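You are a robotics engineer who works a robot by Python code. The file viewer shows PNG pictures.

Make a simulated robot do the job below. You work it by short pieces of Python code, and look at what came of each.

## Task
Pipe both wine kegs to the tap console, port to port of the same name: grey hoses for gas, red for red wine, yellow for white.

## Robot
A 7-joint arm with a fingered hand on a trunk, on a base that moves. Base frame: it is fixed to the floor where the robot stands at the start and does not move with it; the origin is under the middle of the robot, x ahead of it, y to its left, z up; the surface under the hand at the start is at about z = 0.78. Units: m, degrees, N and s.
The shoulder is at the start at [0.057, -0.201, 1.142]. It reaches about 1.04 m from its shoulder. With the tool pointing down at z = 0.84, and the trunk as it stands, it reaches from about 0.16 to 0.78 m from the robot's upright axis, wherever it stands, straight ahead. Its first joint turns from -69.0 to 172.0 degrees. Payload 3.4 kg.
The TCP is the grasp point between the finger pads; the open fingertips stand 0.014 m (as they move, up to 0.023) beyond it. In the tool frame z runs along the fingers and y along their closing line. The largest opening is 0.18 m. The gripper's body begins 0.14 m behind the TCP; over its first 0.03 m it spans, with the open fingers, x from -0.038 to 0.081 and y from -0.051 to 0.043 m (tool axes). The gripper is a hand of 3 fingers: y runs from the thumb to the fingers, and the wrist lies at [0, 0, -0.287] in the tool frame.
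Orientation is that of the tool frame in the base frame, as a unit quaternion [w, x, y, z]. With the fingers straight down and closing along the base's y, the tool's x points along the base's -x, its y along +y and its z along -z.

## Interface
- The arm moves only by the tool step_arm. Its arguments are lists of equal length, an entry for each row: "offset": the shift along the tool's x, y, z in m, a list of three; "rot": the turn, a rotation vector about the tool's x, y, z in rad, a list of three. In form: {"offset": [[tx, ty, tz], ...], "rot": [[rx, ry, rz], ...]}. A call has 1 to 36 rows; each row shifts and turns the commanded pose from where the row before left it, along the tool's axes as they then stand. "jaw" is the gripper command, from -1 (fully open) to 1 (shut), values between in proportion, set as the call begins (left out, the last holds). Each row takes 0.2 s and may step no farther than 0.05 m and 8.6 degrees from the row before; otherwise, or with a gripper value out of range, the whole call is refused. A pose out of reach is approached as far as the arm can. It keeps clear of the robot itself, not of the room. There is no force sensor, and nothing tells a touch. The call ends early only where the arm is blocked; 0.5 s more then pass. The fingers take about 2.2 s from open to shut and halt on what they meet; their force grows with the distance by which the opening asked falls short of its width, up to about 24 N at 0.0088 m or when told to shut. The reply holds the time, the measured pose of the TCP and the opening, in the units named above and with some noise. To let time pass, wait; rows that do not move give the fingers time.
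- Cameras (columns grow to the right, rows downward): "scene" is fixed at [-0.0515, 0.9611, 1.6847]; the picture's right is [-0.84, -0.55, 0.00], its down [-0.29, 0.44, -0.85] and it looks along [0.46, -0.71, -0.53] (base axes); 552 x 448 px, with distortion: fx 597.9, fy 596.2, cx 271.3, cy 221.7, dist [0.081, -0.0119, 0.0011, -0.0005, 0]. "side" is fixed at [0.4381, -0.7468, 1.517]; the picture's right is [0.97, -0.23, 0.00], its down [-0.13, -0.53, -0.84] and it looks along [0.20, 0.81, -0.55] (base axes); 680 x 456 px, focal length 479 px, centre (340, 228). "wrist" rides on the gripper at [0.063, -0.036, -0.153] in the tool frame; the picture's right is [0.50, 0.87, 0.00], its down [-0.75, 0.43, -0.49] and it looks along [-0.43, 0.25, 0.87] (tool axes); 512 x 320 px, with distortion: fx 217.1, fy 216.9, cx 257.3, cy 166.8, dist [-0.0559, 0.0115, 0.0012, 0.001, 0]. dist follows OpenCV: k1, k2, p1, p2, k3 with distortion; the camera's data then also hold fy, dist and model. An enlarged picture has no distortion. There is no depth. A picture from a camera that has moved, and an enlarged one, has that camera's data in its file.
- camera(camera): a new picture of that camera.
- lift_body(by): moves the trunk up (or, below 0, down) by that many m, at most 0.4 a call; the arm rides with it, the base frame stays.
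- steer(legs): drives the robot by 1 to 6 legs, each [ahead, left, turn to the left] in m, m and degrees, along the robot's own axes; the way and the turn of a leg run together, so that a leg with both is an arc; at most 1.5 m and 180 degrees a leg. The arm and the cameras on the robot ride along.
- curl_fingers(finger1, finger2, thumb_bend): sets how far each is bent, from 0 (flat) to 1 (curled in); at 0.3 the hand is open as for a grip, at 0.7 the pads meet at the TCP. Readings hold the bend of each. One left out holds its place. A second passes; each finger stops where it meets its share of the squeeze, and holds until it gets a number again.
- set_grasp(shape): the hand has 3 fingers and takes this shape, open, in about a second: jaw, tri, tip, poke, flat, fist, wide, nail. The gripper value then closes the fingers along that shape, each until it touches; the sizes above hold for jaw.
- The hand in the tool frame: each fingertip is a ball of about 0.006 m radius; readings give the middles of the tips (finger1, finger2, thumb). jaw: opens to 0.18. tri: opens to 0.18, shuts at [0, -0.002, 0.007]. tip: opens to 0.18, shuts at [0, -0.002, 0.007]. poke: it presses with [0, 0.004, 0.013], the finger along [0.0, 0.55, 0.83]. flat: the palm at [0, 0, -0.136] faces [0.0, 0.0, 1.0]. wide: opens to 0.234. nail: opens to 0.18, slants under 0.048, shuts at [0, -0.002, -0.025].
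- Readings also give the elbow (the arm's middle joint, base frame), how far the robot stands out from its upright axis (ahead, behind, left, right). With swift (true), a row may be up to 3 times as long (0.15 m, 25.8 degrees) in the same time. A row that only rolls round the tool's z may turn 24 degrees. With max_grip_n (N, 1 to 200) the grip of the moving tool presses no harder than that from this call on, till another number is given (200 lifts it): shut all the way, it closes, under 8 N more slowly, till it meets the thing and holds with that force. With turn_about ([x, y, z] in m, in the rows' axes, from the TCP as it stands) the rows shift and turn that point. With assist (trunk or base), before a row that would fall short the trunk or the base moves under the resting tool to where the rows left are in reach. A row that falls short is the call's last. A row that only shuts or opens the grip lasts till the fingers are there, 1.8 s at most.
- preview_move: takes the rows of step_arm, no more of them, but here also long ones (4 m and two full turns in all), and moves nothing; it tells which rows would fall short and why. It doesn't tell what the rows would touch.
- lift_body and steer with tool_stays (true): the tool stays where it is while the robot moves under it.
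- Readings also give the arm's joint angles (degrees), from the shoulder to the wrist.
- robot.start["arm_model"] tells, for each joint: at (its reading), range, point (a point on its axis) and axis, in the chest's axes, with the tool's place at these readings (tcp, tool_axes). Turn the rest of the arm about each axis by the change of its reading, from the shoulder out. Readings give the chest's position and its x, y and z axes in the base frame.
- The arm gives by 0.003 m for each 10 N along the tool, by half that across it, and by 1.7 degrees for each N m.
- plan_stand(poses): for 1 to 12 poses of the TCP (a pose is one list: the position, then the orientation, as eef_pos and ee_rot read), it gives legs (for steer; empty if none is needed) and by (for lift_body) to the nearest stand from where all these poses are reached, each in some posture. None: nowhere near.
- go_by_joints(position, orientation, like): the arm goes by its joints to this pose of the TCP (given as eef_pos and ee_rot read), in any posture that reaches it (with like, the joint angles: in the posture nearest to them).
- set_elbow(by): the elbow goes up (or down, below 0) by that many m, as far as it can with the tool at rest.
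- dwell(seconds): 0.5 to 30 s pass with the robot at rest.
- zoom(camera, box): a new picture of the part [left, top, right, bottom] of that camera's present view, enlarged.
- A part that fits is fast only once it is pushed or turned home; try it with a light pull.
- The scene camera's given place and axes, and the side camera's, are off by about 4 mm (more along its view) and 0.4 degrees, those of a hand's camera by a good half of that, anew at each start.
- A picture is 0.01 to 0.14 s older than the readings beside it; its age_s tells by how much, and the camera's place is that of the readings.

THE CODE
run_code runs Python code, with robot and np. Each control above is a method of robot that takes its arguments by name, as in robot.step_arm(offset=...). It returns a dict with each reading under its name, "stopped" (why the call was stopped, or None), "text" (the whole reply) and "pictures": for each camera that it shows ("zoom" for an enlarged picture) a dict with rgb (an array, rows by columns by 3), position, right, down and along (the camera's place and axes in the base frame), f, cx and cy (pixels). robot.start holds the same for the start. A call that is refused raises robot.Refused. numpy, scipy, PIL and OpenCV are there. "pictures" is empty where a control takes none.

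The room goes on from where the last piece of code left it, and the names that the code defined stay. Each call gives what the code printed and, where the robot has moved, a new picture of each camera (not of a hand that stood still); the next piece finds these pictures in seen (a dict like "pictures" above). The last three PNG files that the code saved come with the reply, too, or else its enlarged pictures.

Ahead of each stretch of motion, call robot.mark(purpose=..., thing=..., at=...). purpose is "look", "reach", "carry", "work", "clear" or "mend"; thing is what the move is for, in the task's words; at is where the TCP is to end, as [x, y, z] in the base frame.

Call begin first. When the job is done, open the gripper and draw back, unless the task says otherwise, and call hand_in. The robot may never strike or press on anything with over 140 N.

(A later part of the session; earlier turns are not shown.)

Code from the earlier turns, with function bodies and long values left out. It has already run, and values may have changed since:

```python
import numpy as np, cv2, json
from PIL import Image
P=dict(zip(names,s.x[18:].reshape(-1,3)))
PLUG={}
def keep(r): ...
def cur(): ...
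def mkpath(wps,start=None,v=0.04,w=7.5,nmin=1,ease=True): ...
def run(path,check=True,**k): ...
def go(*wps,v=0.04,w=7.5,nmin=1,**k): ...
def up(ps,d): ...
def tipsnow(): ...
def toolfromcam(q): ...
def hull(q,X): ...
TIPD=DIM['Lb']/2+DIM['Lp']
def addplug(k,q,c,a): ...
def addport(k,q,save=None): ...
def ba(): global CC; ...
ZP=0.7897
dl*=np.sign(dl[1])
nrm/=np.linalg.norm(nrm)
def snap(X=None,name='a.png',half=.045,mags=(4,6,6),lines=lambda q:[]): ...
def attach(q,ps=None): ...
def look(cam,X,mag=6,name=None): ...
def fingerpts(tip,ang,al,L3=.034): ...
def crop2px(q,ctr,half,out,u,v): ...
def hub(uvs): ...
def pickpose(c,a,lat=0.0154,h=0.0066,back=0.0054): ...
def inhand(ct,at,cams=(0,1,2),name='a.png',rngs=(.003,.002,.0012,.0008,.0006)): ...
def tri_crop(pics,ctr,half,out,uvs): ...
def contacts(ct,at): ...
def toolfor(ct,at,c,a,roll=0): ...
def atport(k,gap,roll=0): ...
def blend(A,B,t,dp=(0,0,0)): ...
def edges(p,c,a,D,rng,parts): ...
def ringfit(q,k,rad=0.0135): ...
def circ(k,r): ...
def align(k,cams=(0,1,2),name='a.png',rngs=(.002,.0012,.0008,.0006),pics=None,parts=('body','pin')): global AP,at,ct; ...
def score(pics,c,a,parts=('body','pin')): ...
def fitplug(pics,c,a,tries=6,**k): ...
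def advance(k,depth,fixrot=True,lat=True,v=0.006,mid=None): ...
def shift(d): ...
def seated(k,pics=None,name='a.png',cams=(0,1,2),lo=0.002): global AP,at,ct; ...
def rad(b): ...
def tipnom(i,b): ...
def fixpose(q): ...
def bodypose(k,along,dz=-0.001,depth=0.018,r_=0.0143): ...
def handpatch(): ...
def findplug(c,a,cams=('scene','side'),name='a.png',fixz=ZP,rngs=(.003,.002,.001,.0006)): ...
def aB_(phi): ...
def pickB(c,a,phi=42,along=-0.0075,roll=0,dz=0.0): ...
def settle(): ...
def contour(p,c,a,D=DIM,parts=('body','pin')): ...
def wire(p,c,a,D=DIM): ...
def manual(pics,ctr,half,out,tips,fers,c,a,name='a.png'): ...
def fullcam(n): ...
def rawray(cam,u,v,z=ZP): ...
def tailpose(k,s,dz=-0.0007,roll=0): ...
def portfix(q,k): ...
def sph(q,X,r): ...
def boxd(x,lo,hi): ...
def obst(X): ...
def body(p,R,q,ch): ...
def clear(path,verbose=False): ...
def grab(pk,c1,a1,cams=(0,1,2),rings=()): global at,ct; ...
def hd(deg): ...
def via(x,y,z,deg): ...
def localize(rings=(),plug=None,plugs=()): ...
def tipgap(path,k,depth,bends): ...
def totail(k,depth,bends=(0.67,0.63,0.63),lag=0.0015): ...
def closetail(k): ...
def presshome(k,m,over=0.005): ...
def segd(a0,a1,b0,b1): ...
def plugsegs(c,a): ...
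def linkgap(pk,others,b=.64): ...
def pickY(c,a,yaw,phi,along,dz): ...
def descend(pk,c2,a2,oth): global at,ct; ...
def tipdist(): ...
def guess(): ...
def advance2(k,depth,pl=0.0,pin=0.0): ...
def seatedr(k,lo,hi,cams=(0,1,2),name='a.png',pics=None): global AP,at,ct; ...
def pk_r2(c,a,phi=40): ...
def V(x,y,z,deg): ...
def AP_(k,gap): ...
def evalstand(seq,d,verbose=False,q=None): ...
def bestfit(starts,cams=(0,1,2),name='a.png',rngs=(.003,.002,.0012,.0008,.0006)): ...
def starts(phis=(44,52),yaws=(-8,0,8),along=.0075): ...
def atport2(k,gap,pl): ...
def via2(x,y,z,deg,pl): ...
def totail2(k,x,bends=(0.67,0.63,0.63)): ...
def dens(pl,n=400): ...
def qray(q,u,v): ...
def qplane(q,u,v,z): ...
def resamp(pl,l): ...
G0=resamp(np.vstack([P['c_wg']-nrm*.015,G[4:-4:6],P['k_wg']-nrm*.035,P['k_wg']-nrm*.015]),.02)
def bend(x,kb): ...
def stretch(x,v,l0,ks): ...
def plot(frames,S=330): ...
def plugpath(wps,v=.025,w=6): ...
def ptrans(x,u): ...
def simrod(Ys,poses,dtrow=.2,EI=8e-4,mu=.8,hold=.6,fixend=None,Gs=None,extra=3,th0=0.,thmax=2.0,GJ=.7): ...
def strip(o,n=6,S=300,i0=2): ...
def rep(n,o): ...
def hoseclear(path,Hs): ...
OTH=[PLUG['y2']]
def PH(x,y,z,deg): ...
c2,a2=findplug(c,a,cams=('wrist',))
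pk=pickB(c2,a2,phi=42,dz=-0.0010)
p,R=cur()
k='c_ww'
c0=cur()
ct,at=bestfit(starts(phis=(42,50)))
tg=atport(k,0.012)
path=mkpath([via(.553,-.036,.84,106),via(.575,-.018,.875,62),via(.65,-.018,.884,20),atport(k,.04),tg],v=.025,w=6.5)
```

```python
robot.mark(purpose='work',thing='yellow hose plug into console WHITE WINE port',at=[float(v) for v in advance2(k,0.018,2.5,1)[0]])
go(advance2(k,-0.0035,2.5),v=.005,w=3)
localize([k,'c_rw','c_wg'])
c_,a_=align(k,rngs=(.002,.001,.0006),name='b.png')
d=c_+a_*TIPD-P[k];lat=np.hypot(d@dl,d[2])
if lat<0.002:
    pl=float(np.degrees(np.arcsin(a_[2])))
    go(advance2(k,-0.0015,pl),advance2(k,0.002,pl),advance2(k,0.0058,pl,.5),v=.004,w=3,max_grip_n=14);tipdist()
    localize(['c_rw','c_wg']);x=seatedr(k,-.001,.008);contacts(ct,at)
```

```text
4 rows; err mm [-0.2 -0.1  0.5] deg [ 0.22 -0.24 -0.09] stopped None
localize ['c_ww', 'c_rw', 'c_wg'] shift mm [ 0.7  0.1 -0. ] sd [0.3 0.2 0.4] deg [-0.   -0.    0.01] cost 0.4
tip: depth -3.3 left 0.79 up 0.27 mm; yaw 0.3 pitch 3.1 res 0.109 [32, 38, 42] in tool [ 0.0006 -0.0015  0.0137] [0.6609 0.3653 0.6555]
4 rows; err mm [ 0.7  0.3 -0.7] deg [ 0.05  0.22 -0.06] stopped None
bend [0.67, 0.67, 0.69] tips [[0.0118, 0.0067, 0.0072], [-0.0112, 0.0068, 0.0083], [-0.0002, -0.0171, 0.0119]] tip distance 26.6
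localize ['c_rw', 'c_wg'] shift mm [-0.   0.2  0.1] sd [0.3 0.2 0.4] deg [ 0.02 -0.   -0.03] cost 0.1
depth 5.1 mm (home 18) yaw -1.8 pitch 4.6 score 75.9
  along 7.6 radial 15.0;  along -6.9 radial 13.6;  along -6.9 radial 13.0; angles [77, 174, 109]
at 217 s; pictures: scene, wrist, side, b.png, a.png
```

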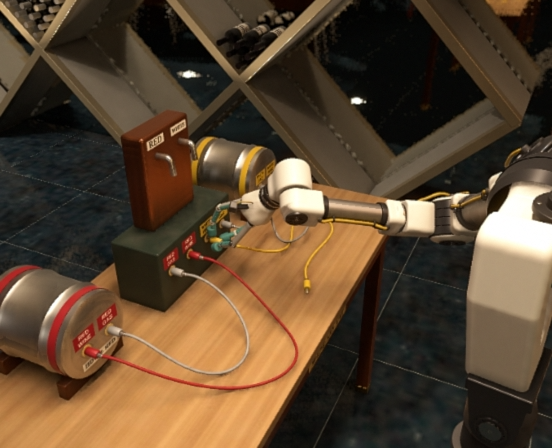

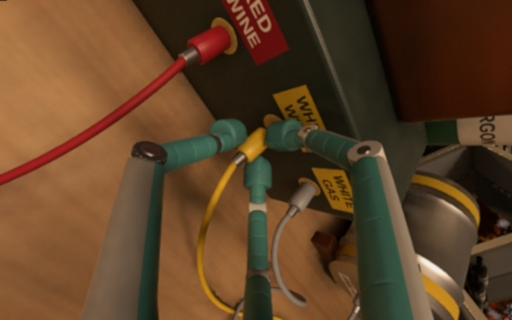

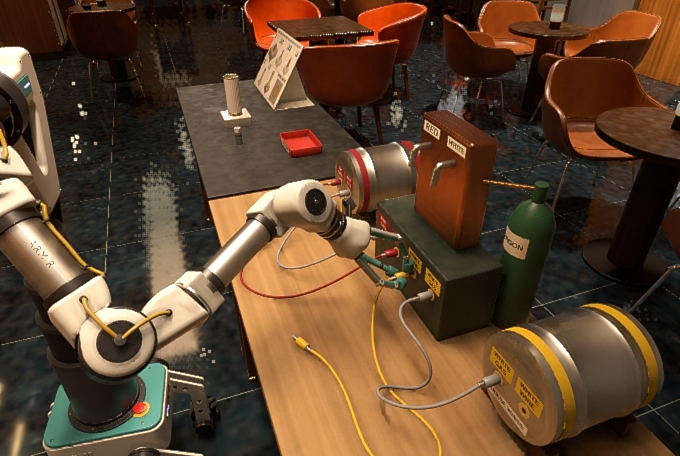

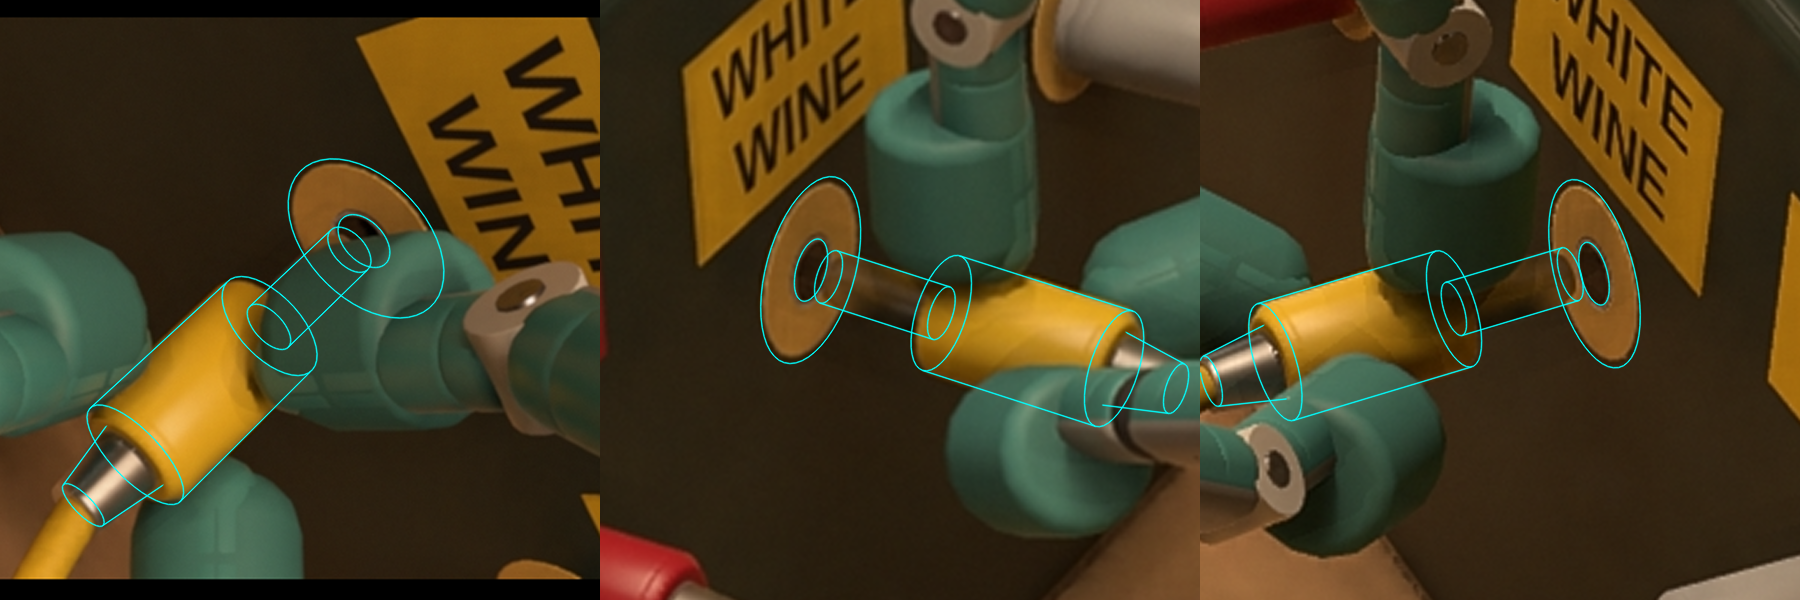

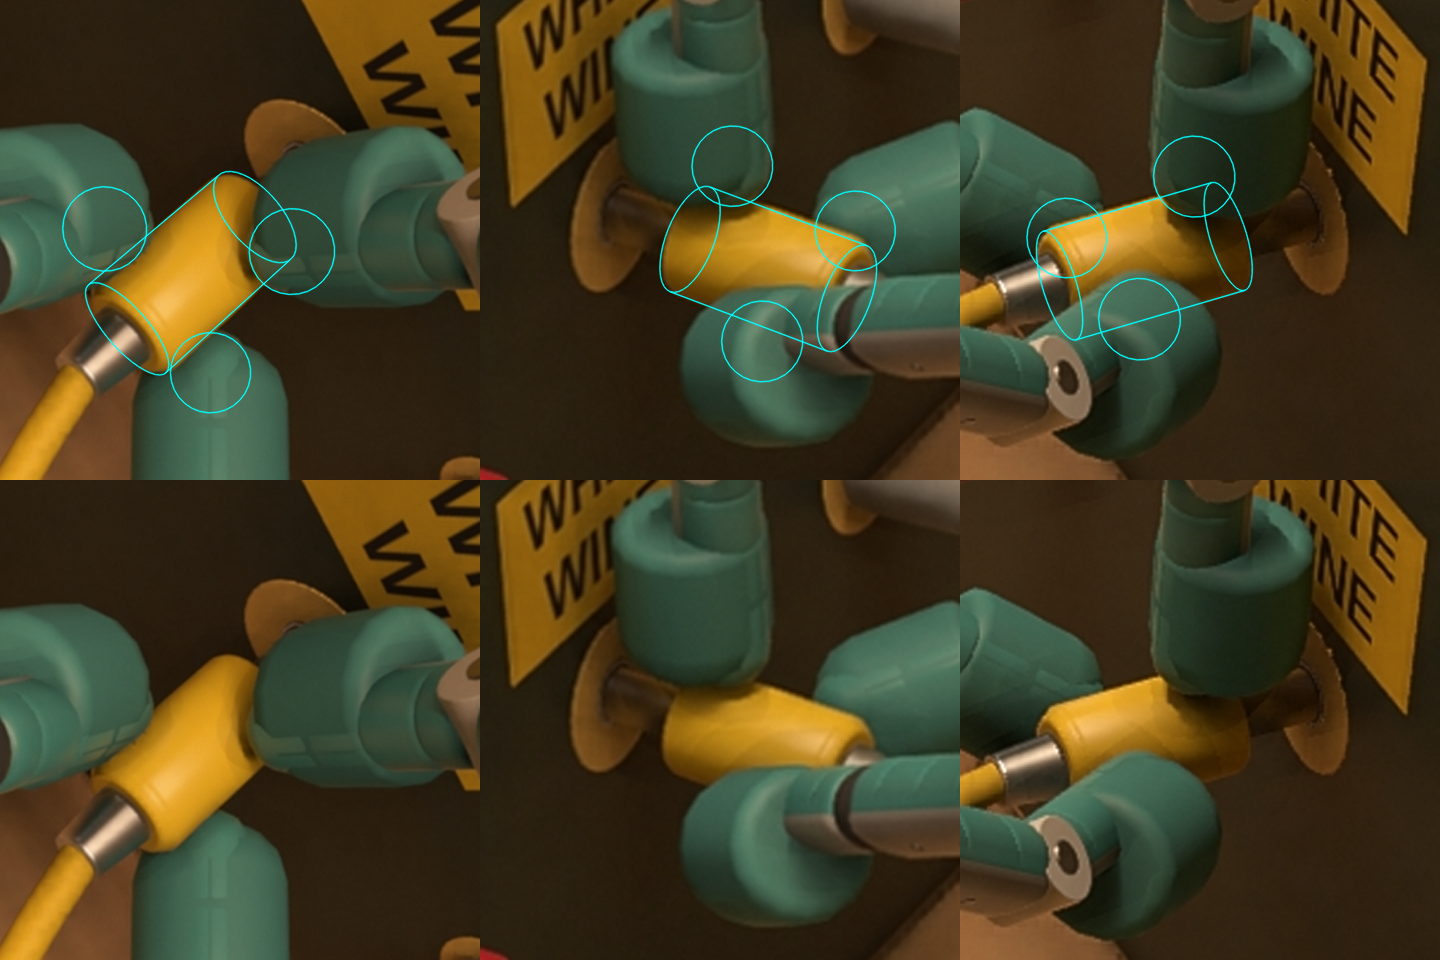

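```python
NBK=['c_rw','c_wg']
keep(robot.curl_fingers(finger1=0.68,finger2=0.73,thumb_bend=0.73));tipdist()
localize(NBK);x=seatedr(k,.002,.009,name='b.png');contacts(ct,at)
pl=max(0,float(np.degrees(x[2])))
clear([advance2(k,.012,pl,1)])
if x[0]>.004 and abs(x[1])<.1 and abs(x[2])<.07:
    r=go(advance2(k,0.007,pl,1),advance2(k,0.0128,pl,1),v=0.003,w=3);tipdist()
    localize(NBK);x=seatedr(k,.004,.015);contacts(ct,at)
```

```text
bend [0.67, 0.67, 0.7] tips [[0.011, 0.0073, 0.0083], [-0.0085, 0.0093, 0.0076], [-0.0001, -0.0122, 0.0102]] tip distance 23.2
localize ['c_rw', 'c_wg'] shift mm [0.3 0.  0.5] sd [0.3 0.2 0.4] deg [ 0.02 -0.01 -0.03] cost 0.2
depth 6.3 mm (home 18) yaw 3.1 pitch -0.9 score 66.8
  along 5.4 radial 13.2;  along -7.1 radial 11.8;  along -6.1 radial 11.4; angles [74, 177, 103]
min clearance (0.007, 'J2_0', 'console') at row 0 of 1 last (0.007, 'J2_0', 'console') lowest arm part 0.116 q end [ 35.  35. -43. 103.  19. -69. 102.]
5 rows; err mm [-2.  -0.4  0.4] deg [-0.23  0.18 -0.06] stopped None
bend [0.68, 0.67, 0.7] tips [[0.0098, 0.006, 0.0072], [-0.0101, 0.0103, 0.0081], [-0.0001, -0.0122, 0.0102]] tip distance 24.7
localize ['c_rw', 'c_wg'] shift mm [0.7 0.  0.3] sd [0.3 0.2 0.4] deg [-0.03 -0.01  0.05] cost 0.5
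depth 10.6 mm (home 18) yaw 1.1 pitch 1.4 score 64.0
  along 4.1 radial 13.2;  along -7.4 radial 13.0;  along -5.6 radial 11.7; angles [80, 176, 96]
at 219 s; pictures: scene, wrist, side, b.png, a.png
```

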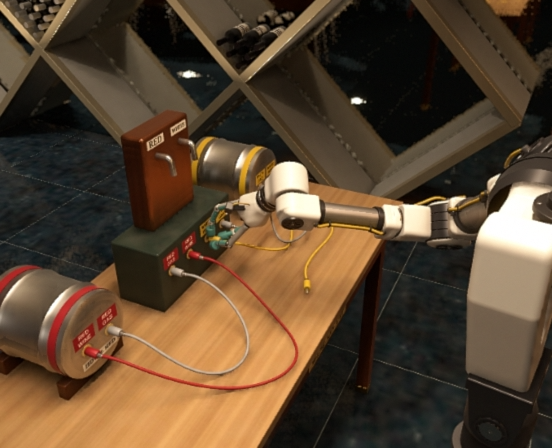

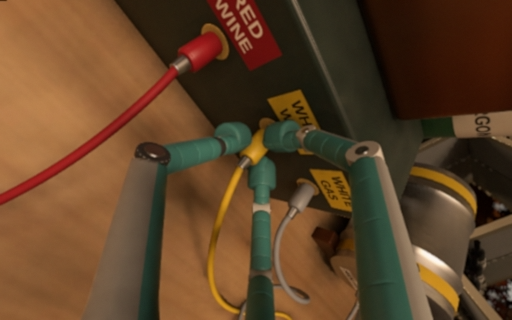

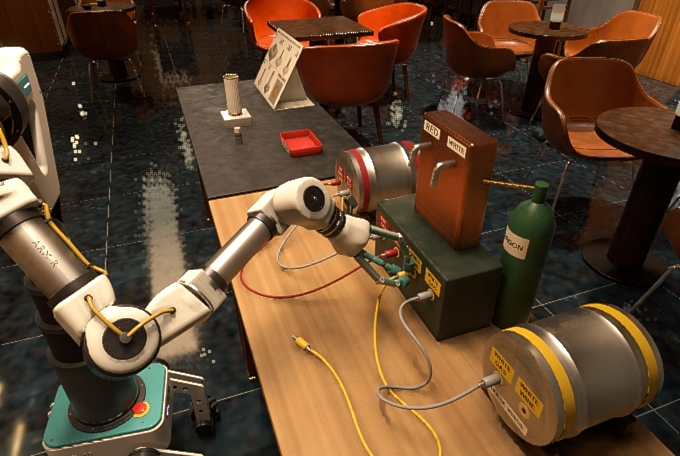

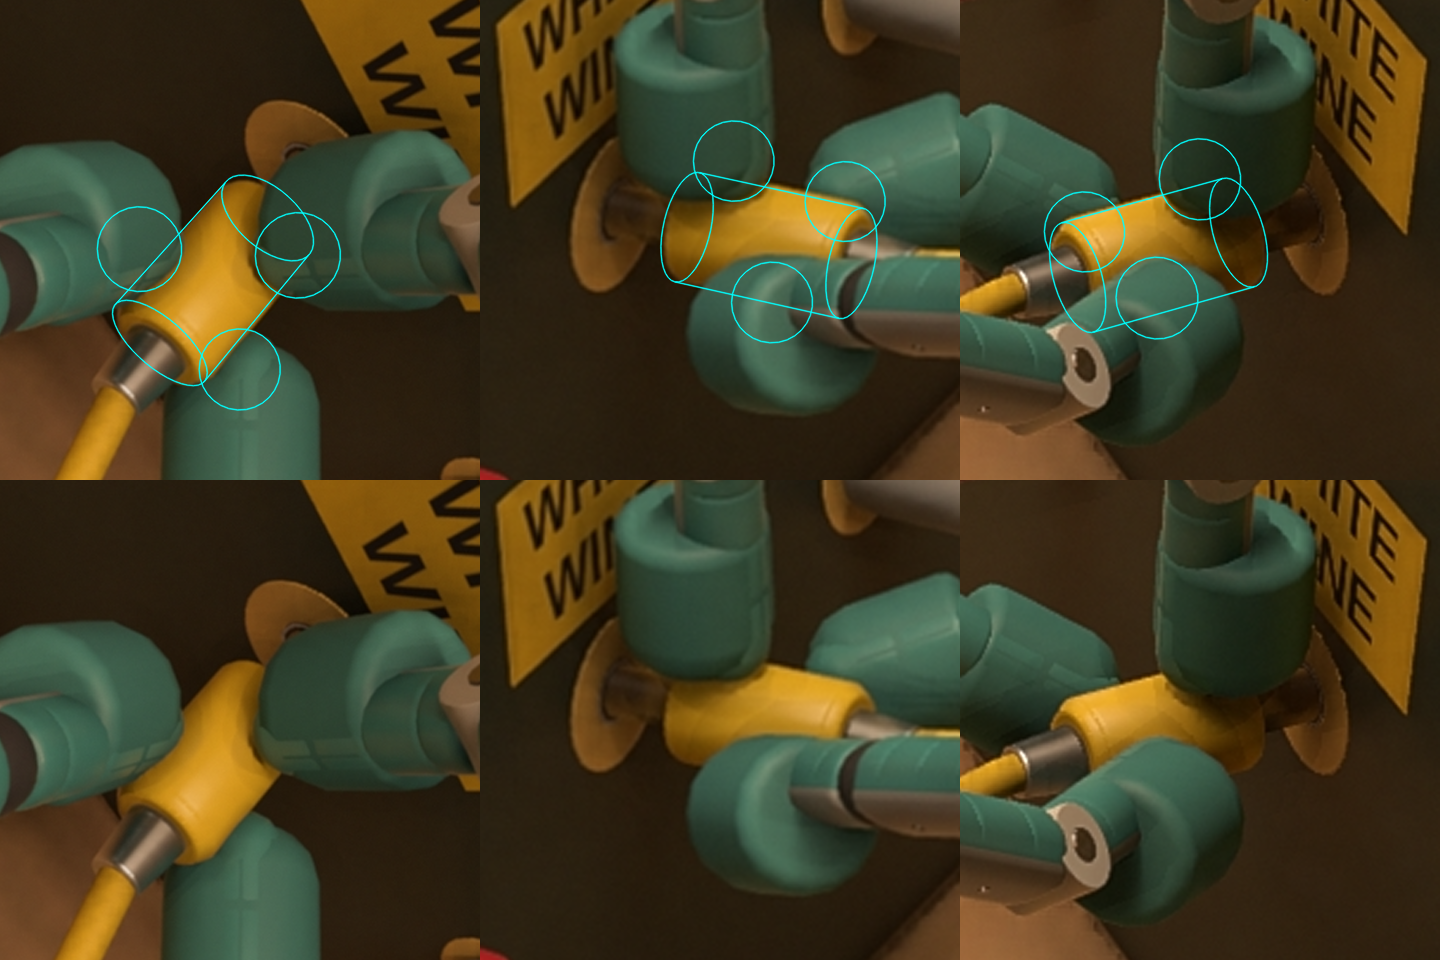

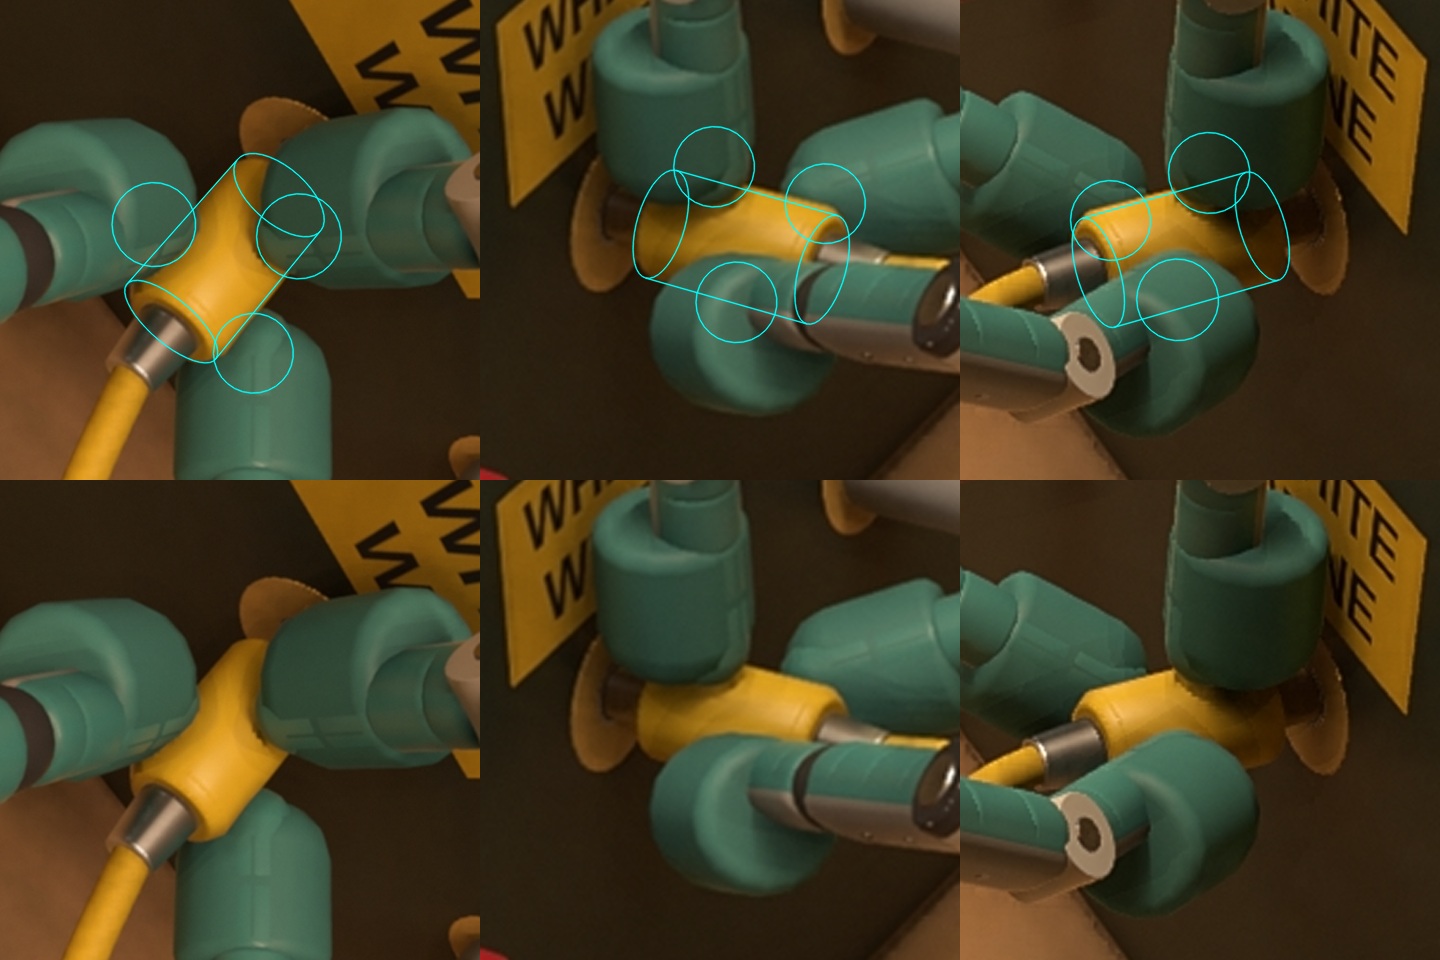

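```python
keep(robot.curl_fingers(finger1=0.665,finger2=0.63,thumb_bend=0.63))
localize(NBK);x=seatedr(k,.006,.015,name='b.png')
path=totail2(k,x,bends=(0.665,0.63,0.63))
if x[0]>0.0095:
    run(path);m=closetail(k);x=seatedr(k,x[0]-.0015,x[0]+.0015);contacts(ct,at)
```

```text
localize ['c_rw', 'c_wg'] shift mm [-0.3  0.   0.1] sd [0.3 0.2 0.4] deg [-0.04 -0.01  0.04] cost 0.2
depth 10.0 mm (home 18) yaw 2.2 pitch 2.1 score 94.6
tip gaps mm [[2, 5, 7], [3, 7, 8], [1, 10, 11], [0, 10, 12]]
4 rows; err mm [ 0.6 -1.2 -1.2] deg [-0.15  0.03  0.07] stopped None
[0.65, 0.68, 0.7] [[0.0147, 0.0093, 0.0067], [-0.0085, 0.0077, 0.0077], [0.0003, -0.0064, 0.0086]]
localize ['c_ww', 'c_rw', 'c_wg'] shift mm [0.7 0.5 0.4] sd [0.4 0.2 0.3] deg [-0.01 -0.02  0.01] cost 0.6
tips mid: behind ring 43.3 left -3.2 up -1.3
depth 10.8 mm (home 18) yaw 3.3 pitch 1.0 score 66.8
  along -9.6 radial 15.9;  along -23.2 radial 8.9;  along -21.2 radial 7.6; angles [95, 172, 93]
at 223 s; pictures: scene, wrist, side, b.png, a.png
```

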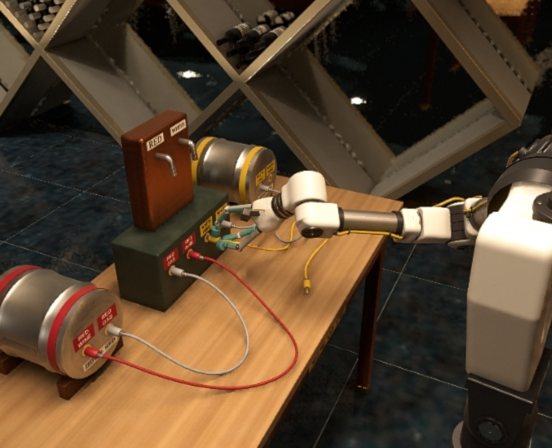

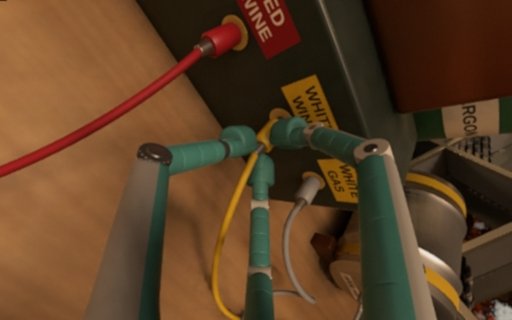

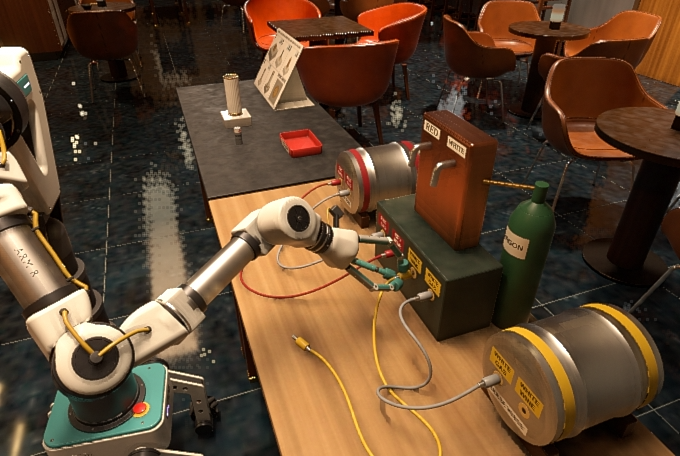

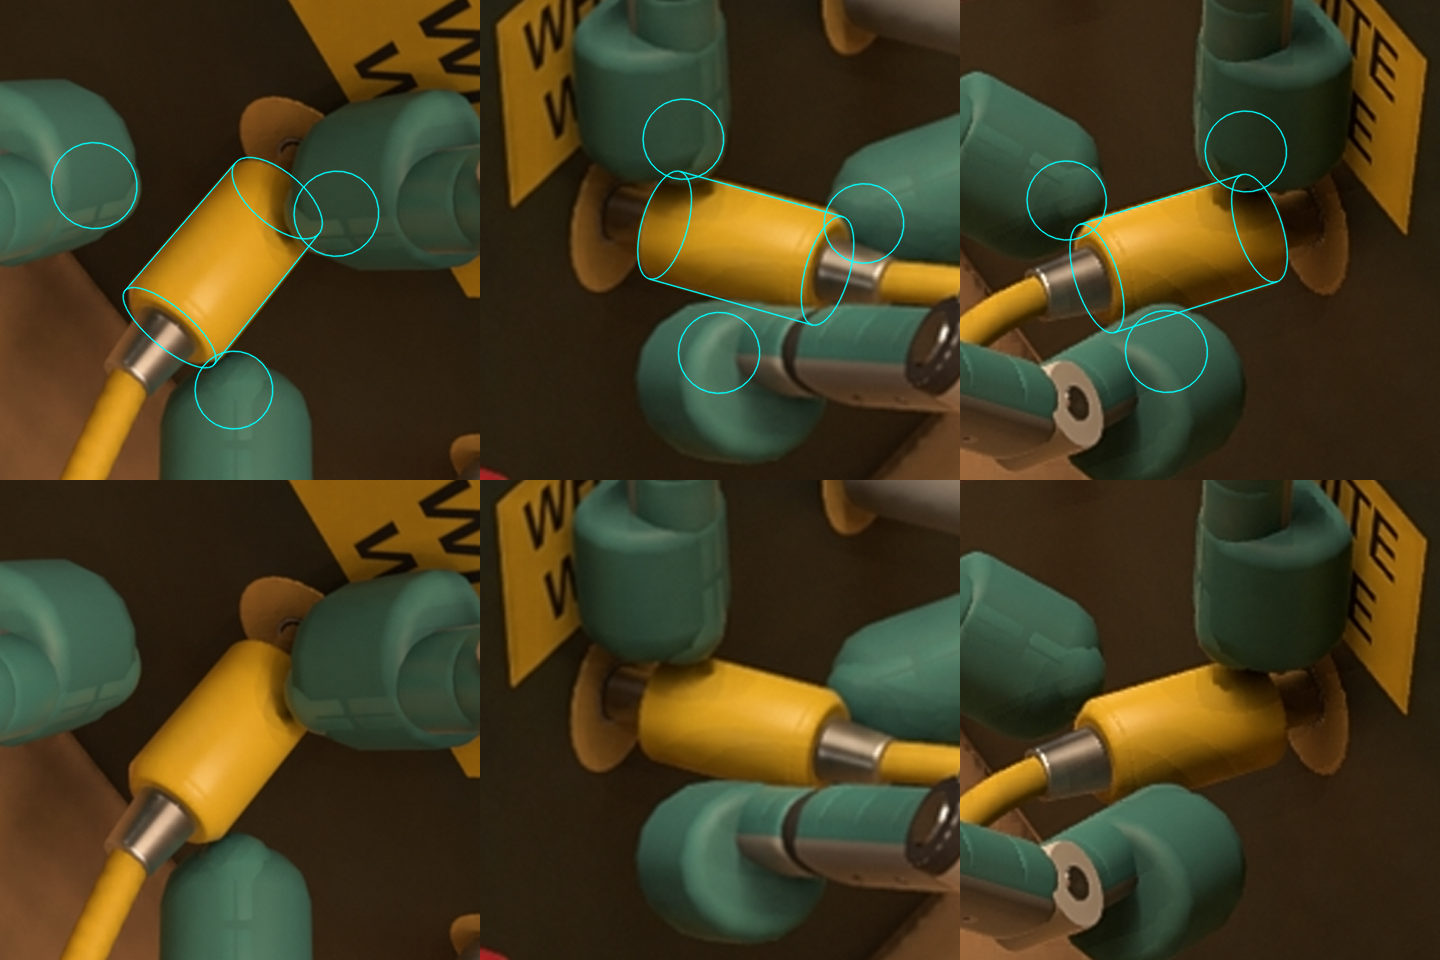

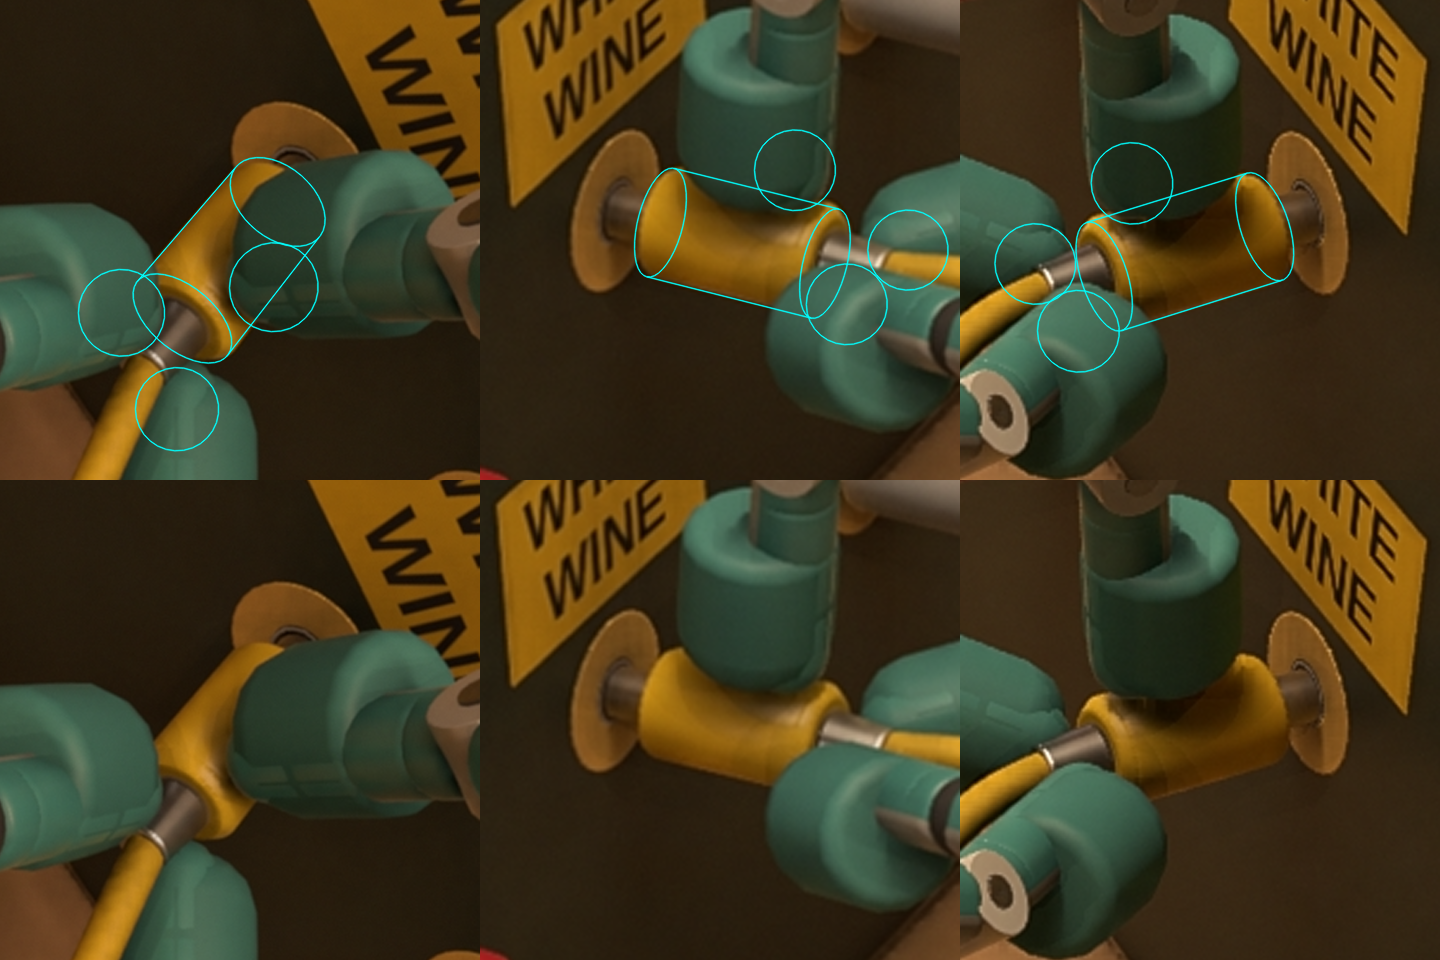

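```python
d=-m@nrm-0.0322+0.005;lat=-dl*(m@dl)*.75+np.array([0,0,(0.0005-m[2])*.75])
r=go(shift(nrm*.004+lat*.8),shift(nrm*d+lat),v=0.004,max_grip_n=200);tipdist()
localize(NBK);x=seatedr(k,.012,.0195);contacts(ct,at)
```

```text
6 rows; err mm [-4.6 -0.1 -1.1] deg [0.1  0.34 0.13] stopped None
bend [0.65, 0.67, 0.7] tips [[0.0147, 0.0093, 0.0067], [-0.009, 0.0076, 0.0095], [0.0004, -0.006, 0.0089]] tip distance 16.5
localize ['c_rw', 'c_wg'] shift mm [-0.2 -0.3 -0.1] sd [0.4 0.2 0.4] deg [-0.01  0.   -0.01] cost 0.1
depth 19.0 mm (home 18) yaw 0.3 pitch 3.2 score 55.0
  along -5.6 radial 16.5;  along -18.3 radial 8.9;  along -17.8 radial 7.7; angles [102, 177, 82]
at 225 s; pictures: scene, wrist, side, a.png
```

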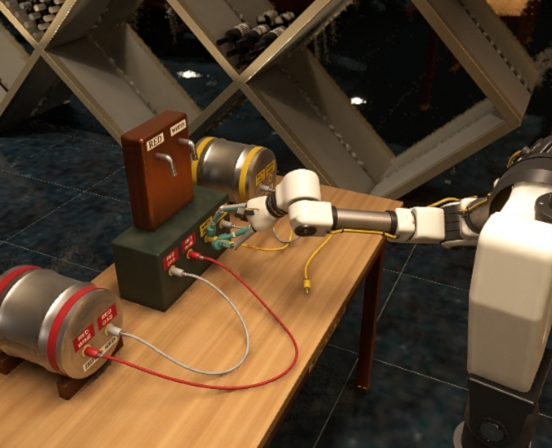

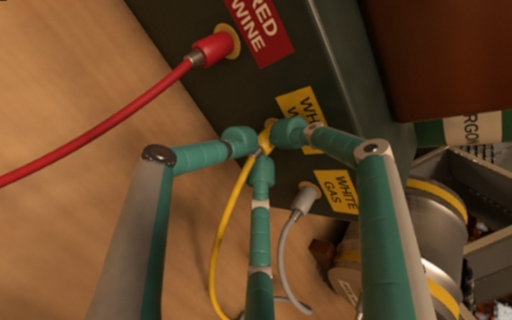

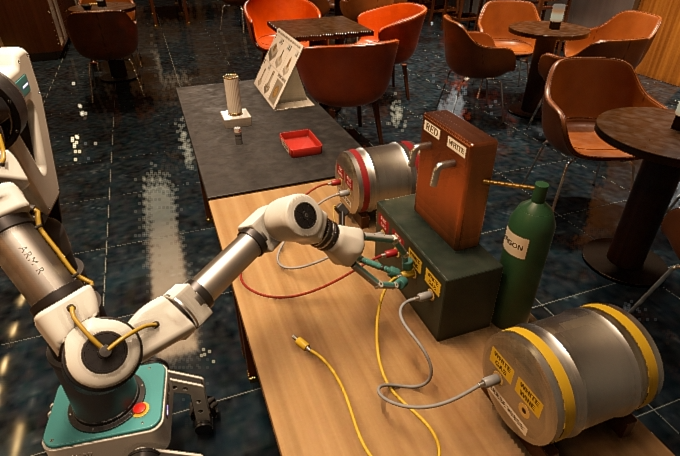

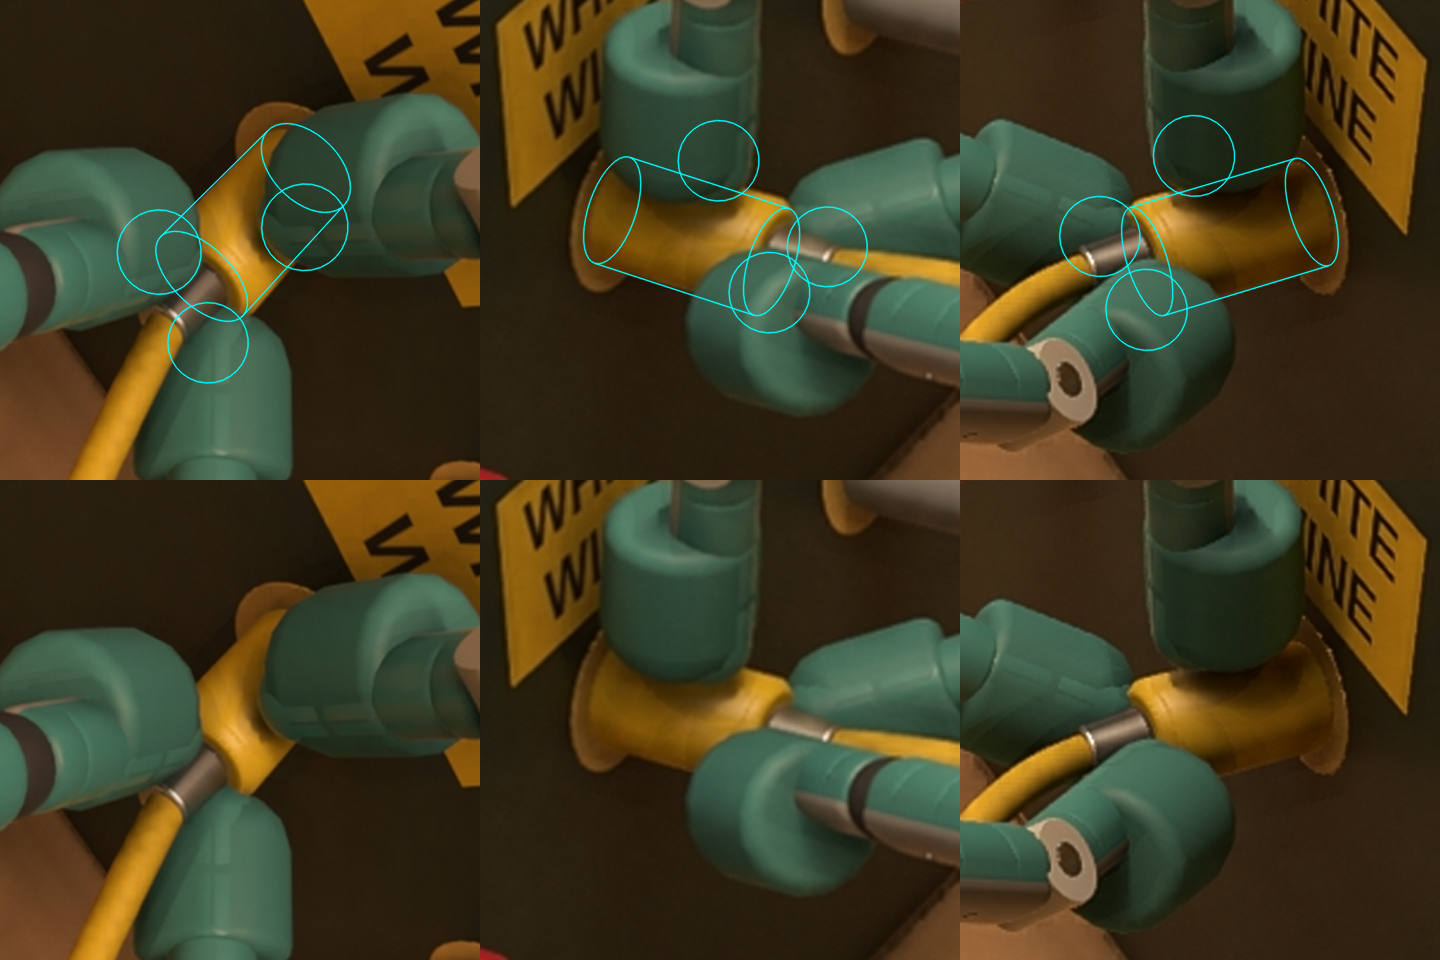

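```python
go(shift(-nrm*0.008),v=0.004,max_grip_n=10);tipdist()
robot.mark(purpose='clear',thing='yellow hose plug at console WHITE WINE',at=[float(v) for v in cur()[0]])
keep(robot.curl_fingers(finger1=0.65,finger2=0.635,thumb_bend=0.635))
localize(NBK);x=seatedr(k,.013,.0195)
PLUG['y2']=findplug(*PLUG['y2'],name='z.png')
X=np.array([.66,-.25,.81])
qa=look('scene',X,4);qb=look('side',X,2.4)
Image.fromarray(qa['rgb']).resize((qa['rgb'].shape[1]*2,qa['rgb'].shape[0]*2),Image.LANCZOS).save('b.png')
Image.fromarray(qb['rgb']).resize((qb['rgb'].shape[1]*2,qb['rgb'].shape[0]*2),Image.LANCZOS).save('c.png')
Image.open('a.png').save('d.png')
```

```text
4 rows; err mm [7.1 0.5 2.1] deg [ 0.1  -0.4  -0.18] stopped None
bend [0.65, 0.67, 0.7] tips [[0.0147, 0.0093, 0.0067], [-0.0103, 0.0062, 0.0086], [0.0001, -0.0073, 0.0084]] tip distance 17.0
localize ['c_rw', 'c_wg'] shift mm [ 0.5 -0.4  0.1] sd [0.4 0.2 0.4] deg [-0.03 -0.01  0.03] cost 0.3
depth 18.3 mm (home 18) yaw 0.0 pitch 0.5 score 94.9
plug [ 0.5215 -0.0674  0.7894] moved [-0.8 -0.2 -0.3] heading 121.1 pitch -0.1 res 0.091 [63, 64]
at 227 s; pictures: scene, wrist, side, b.png, c.png, d.png
```

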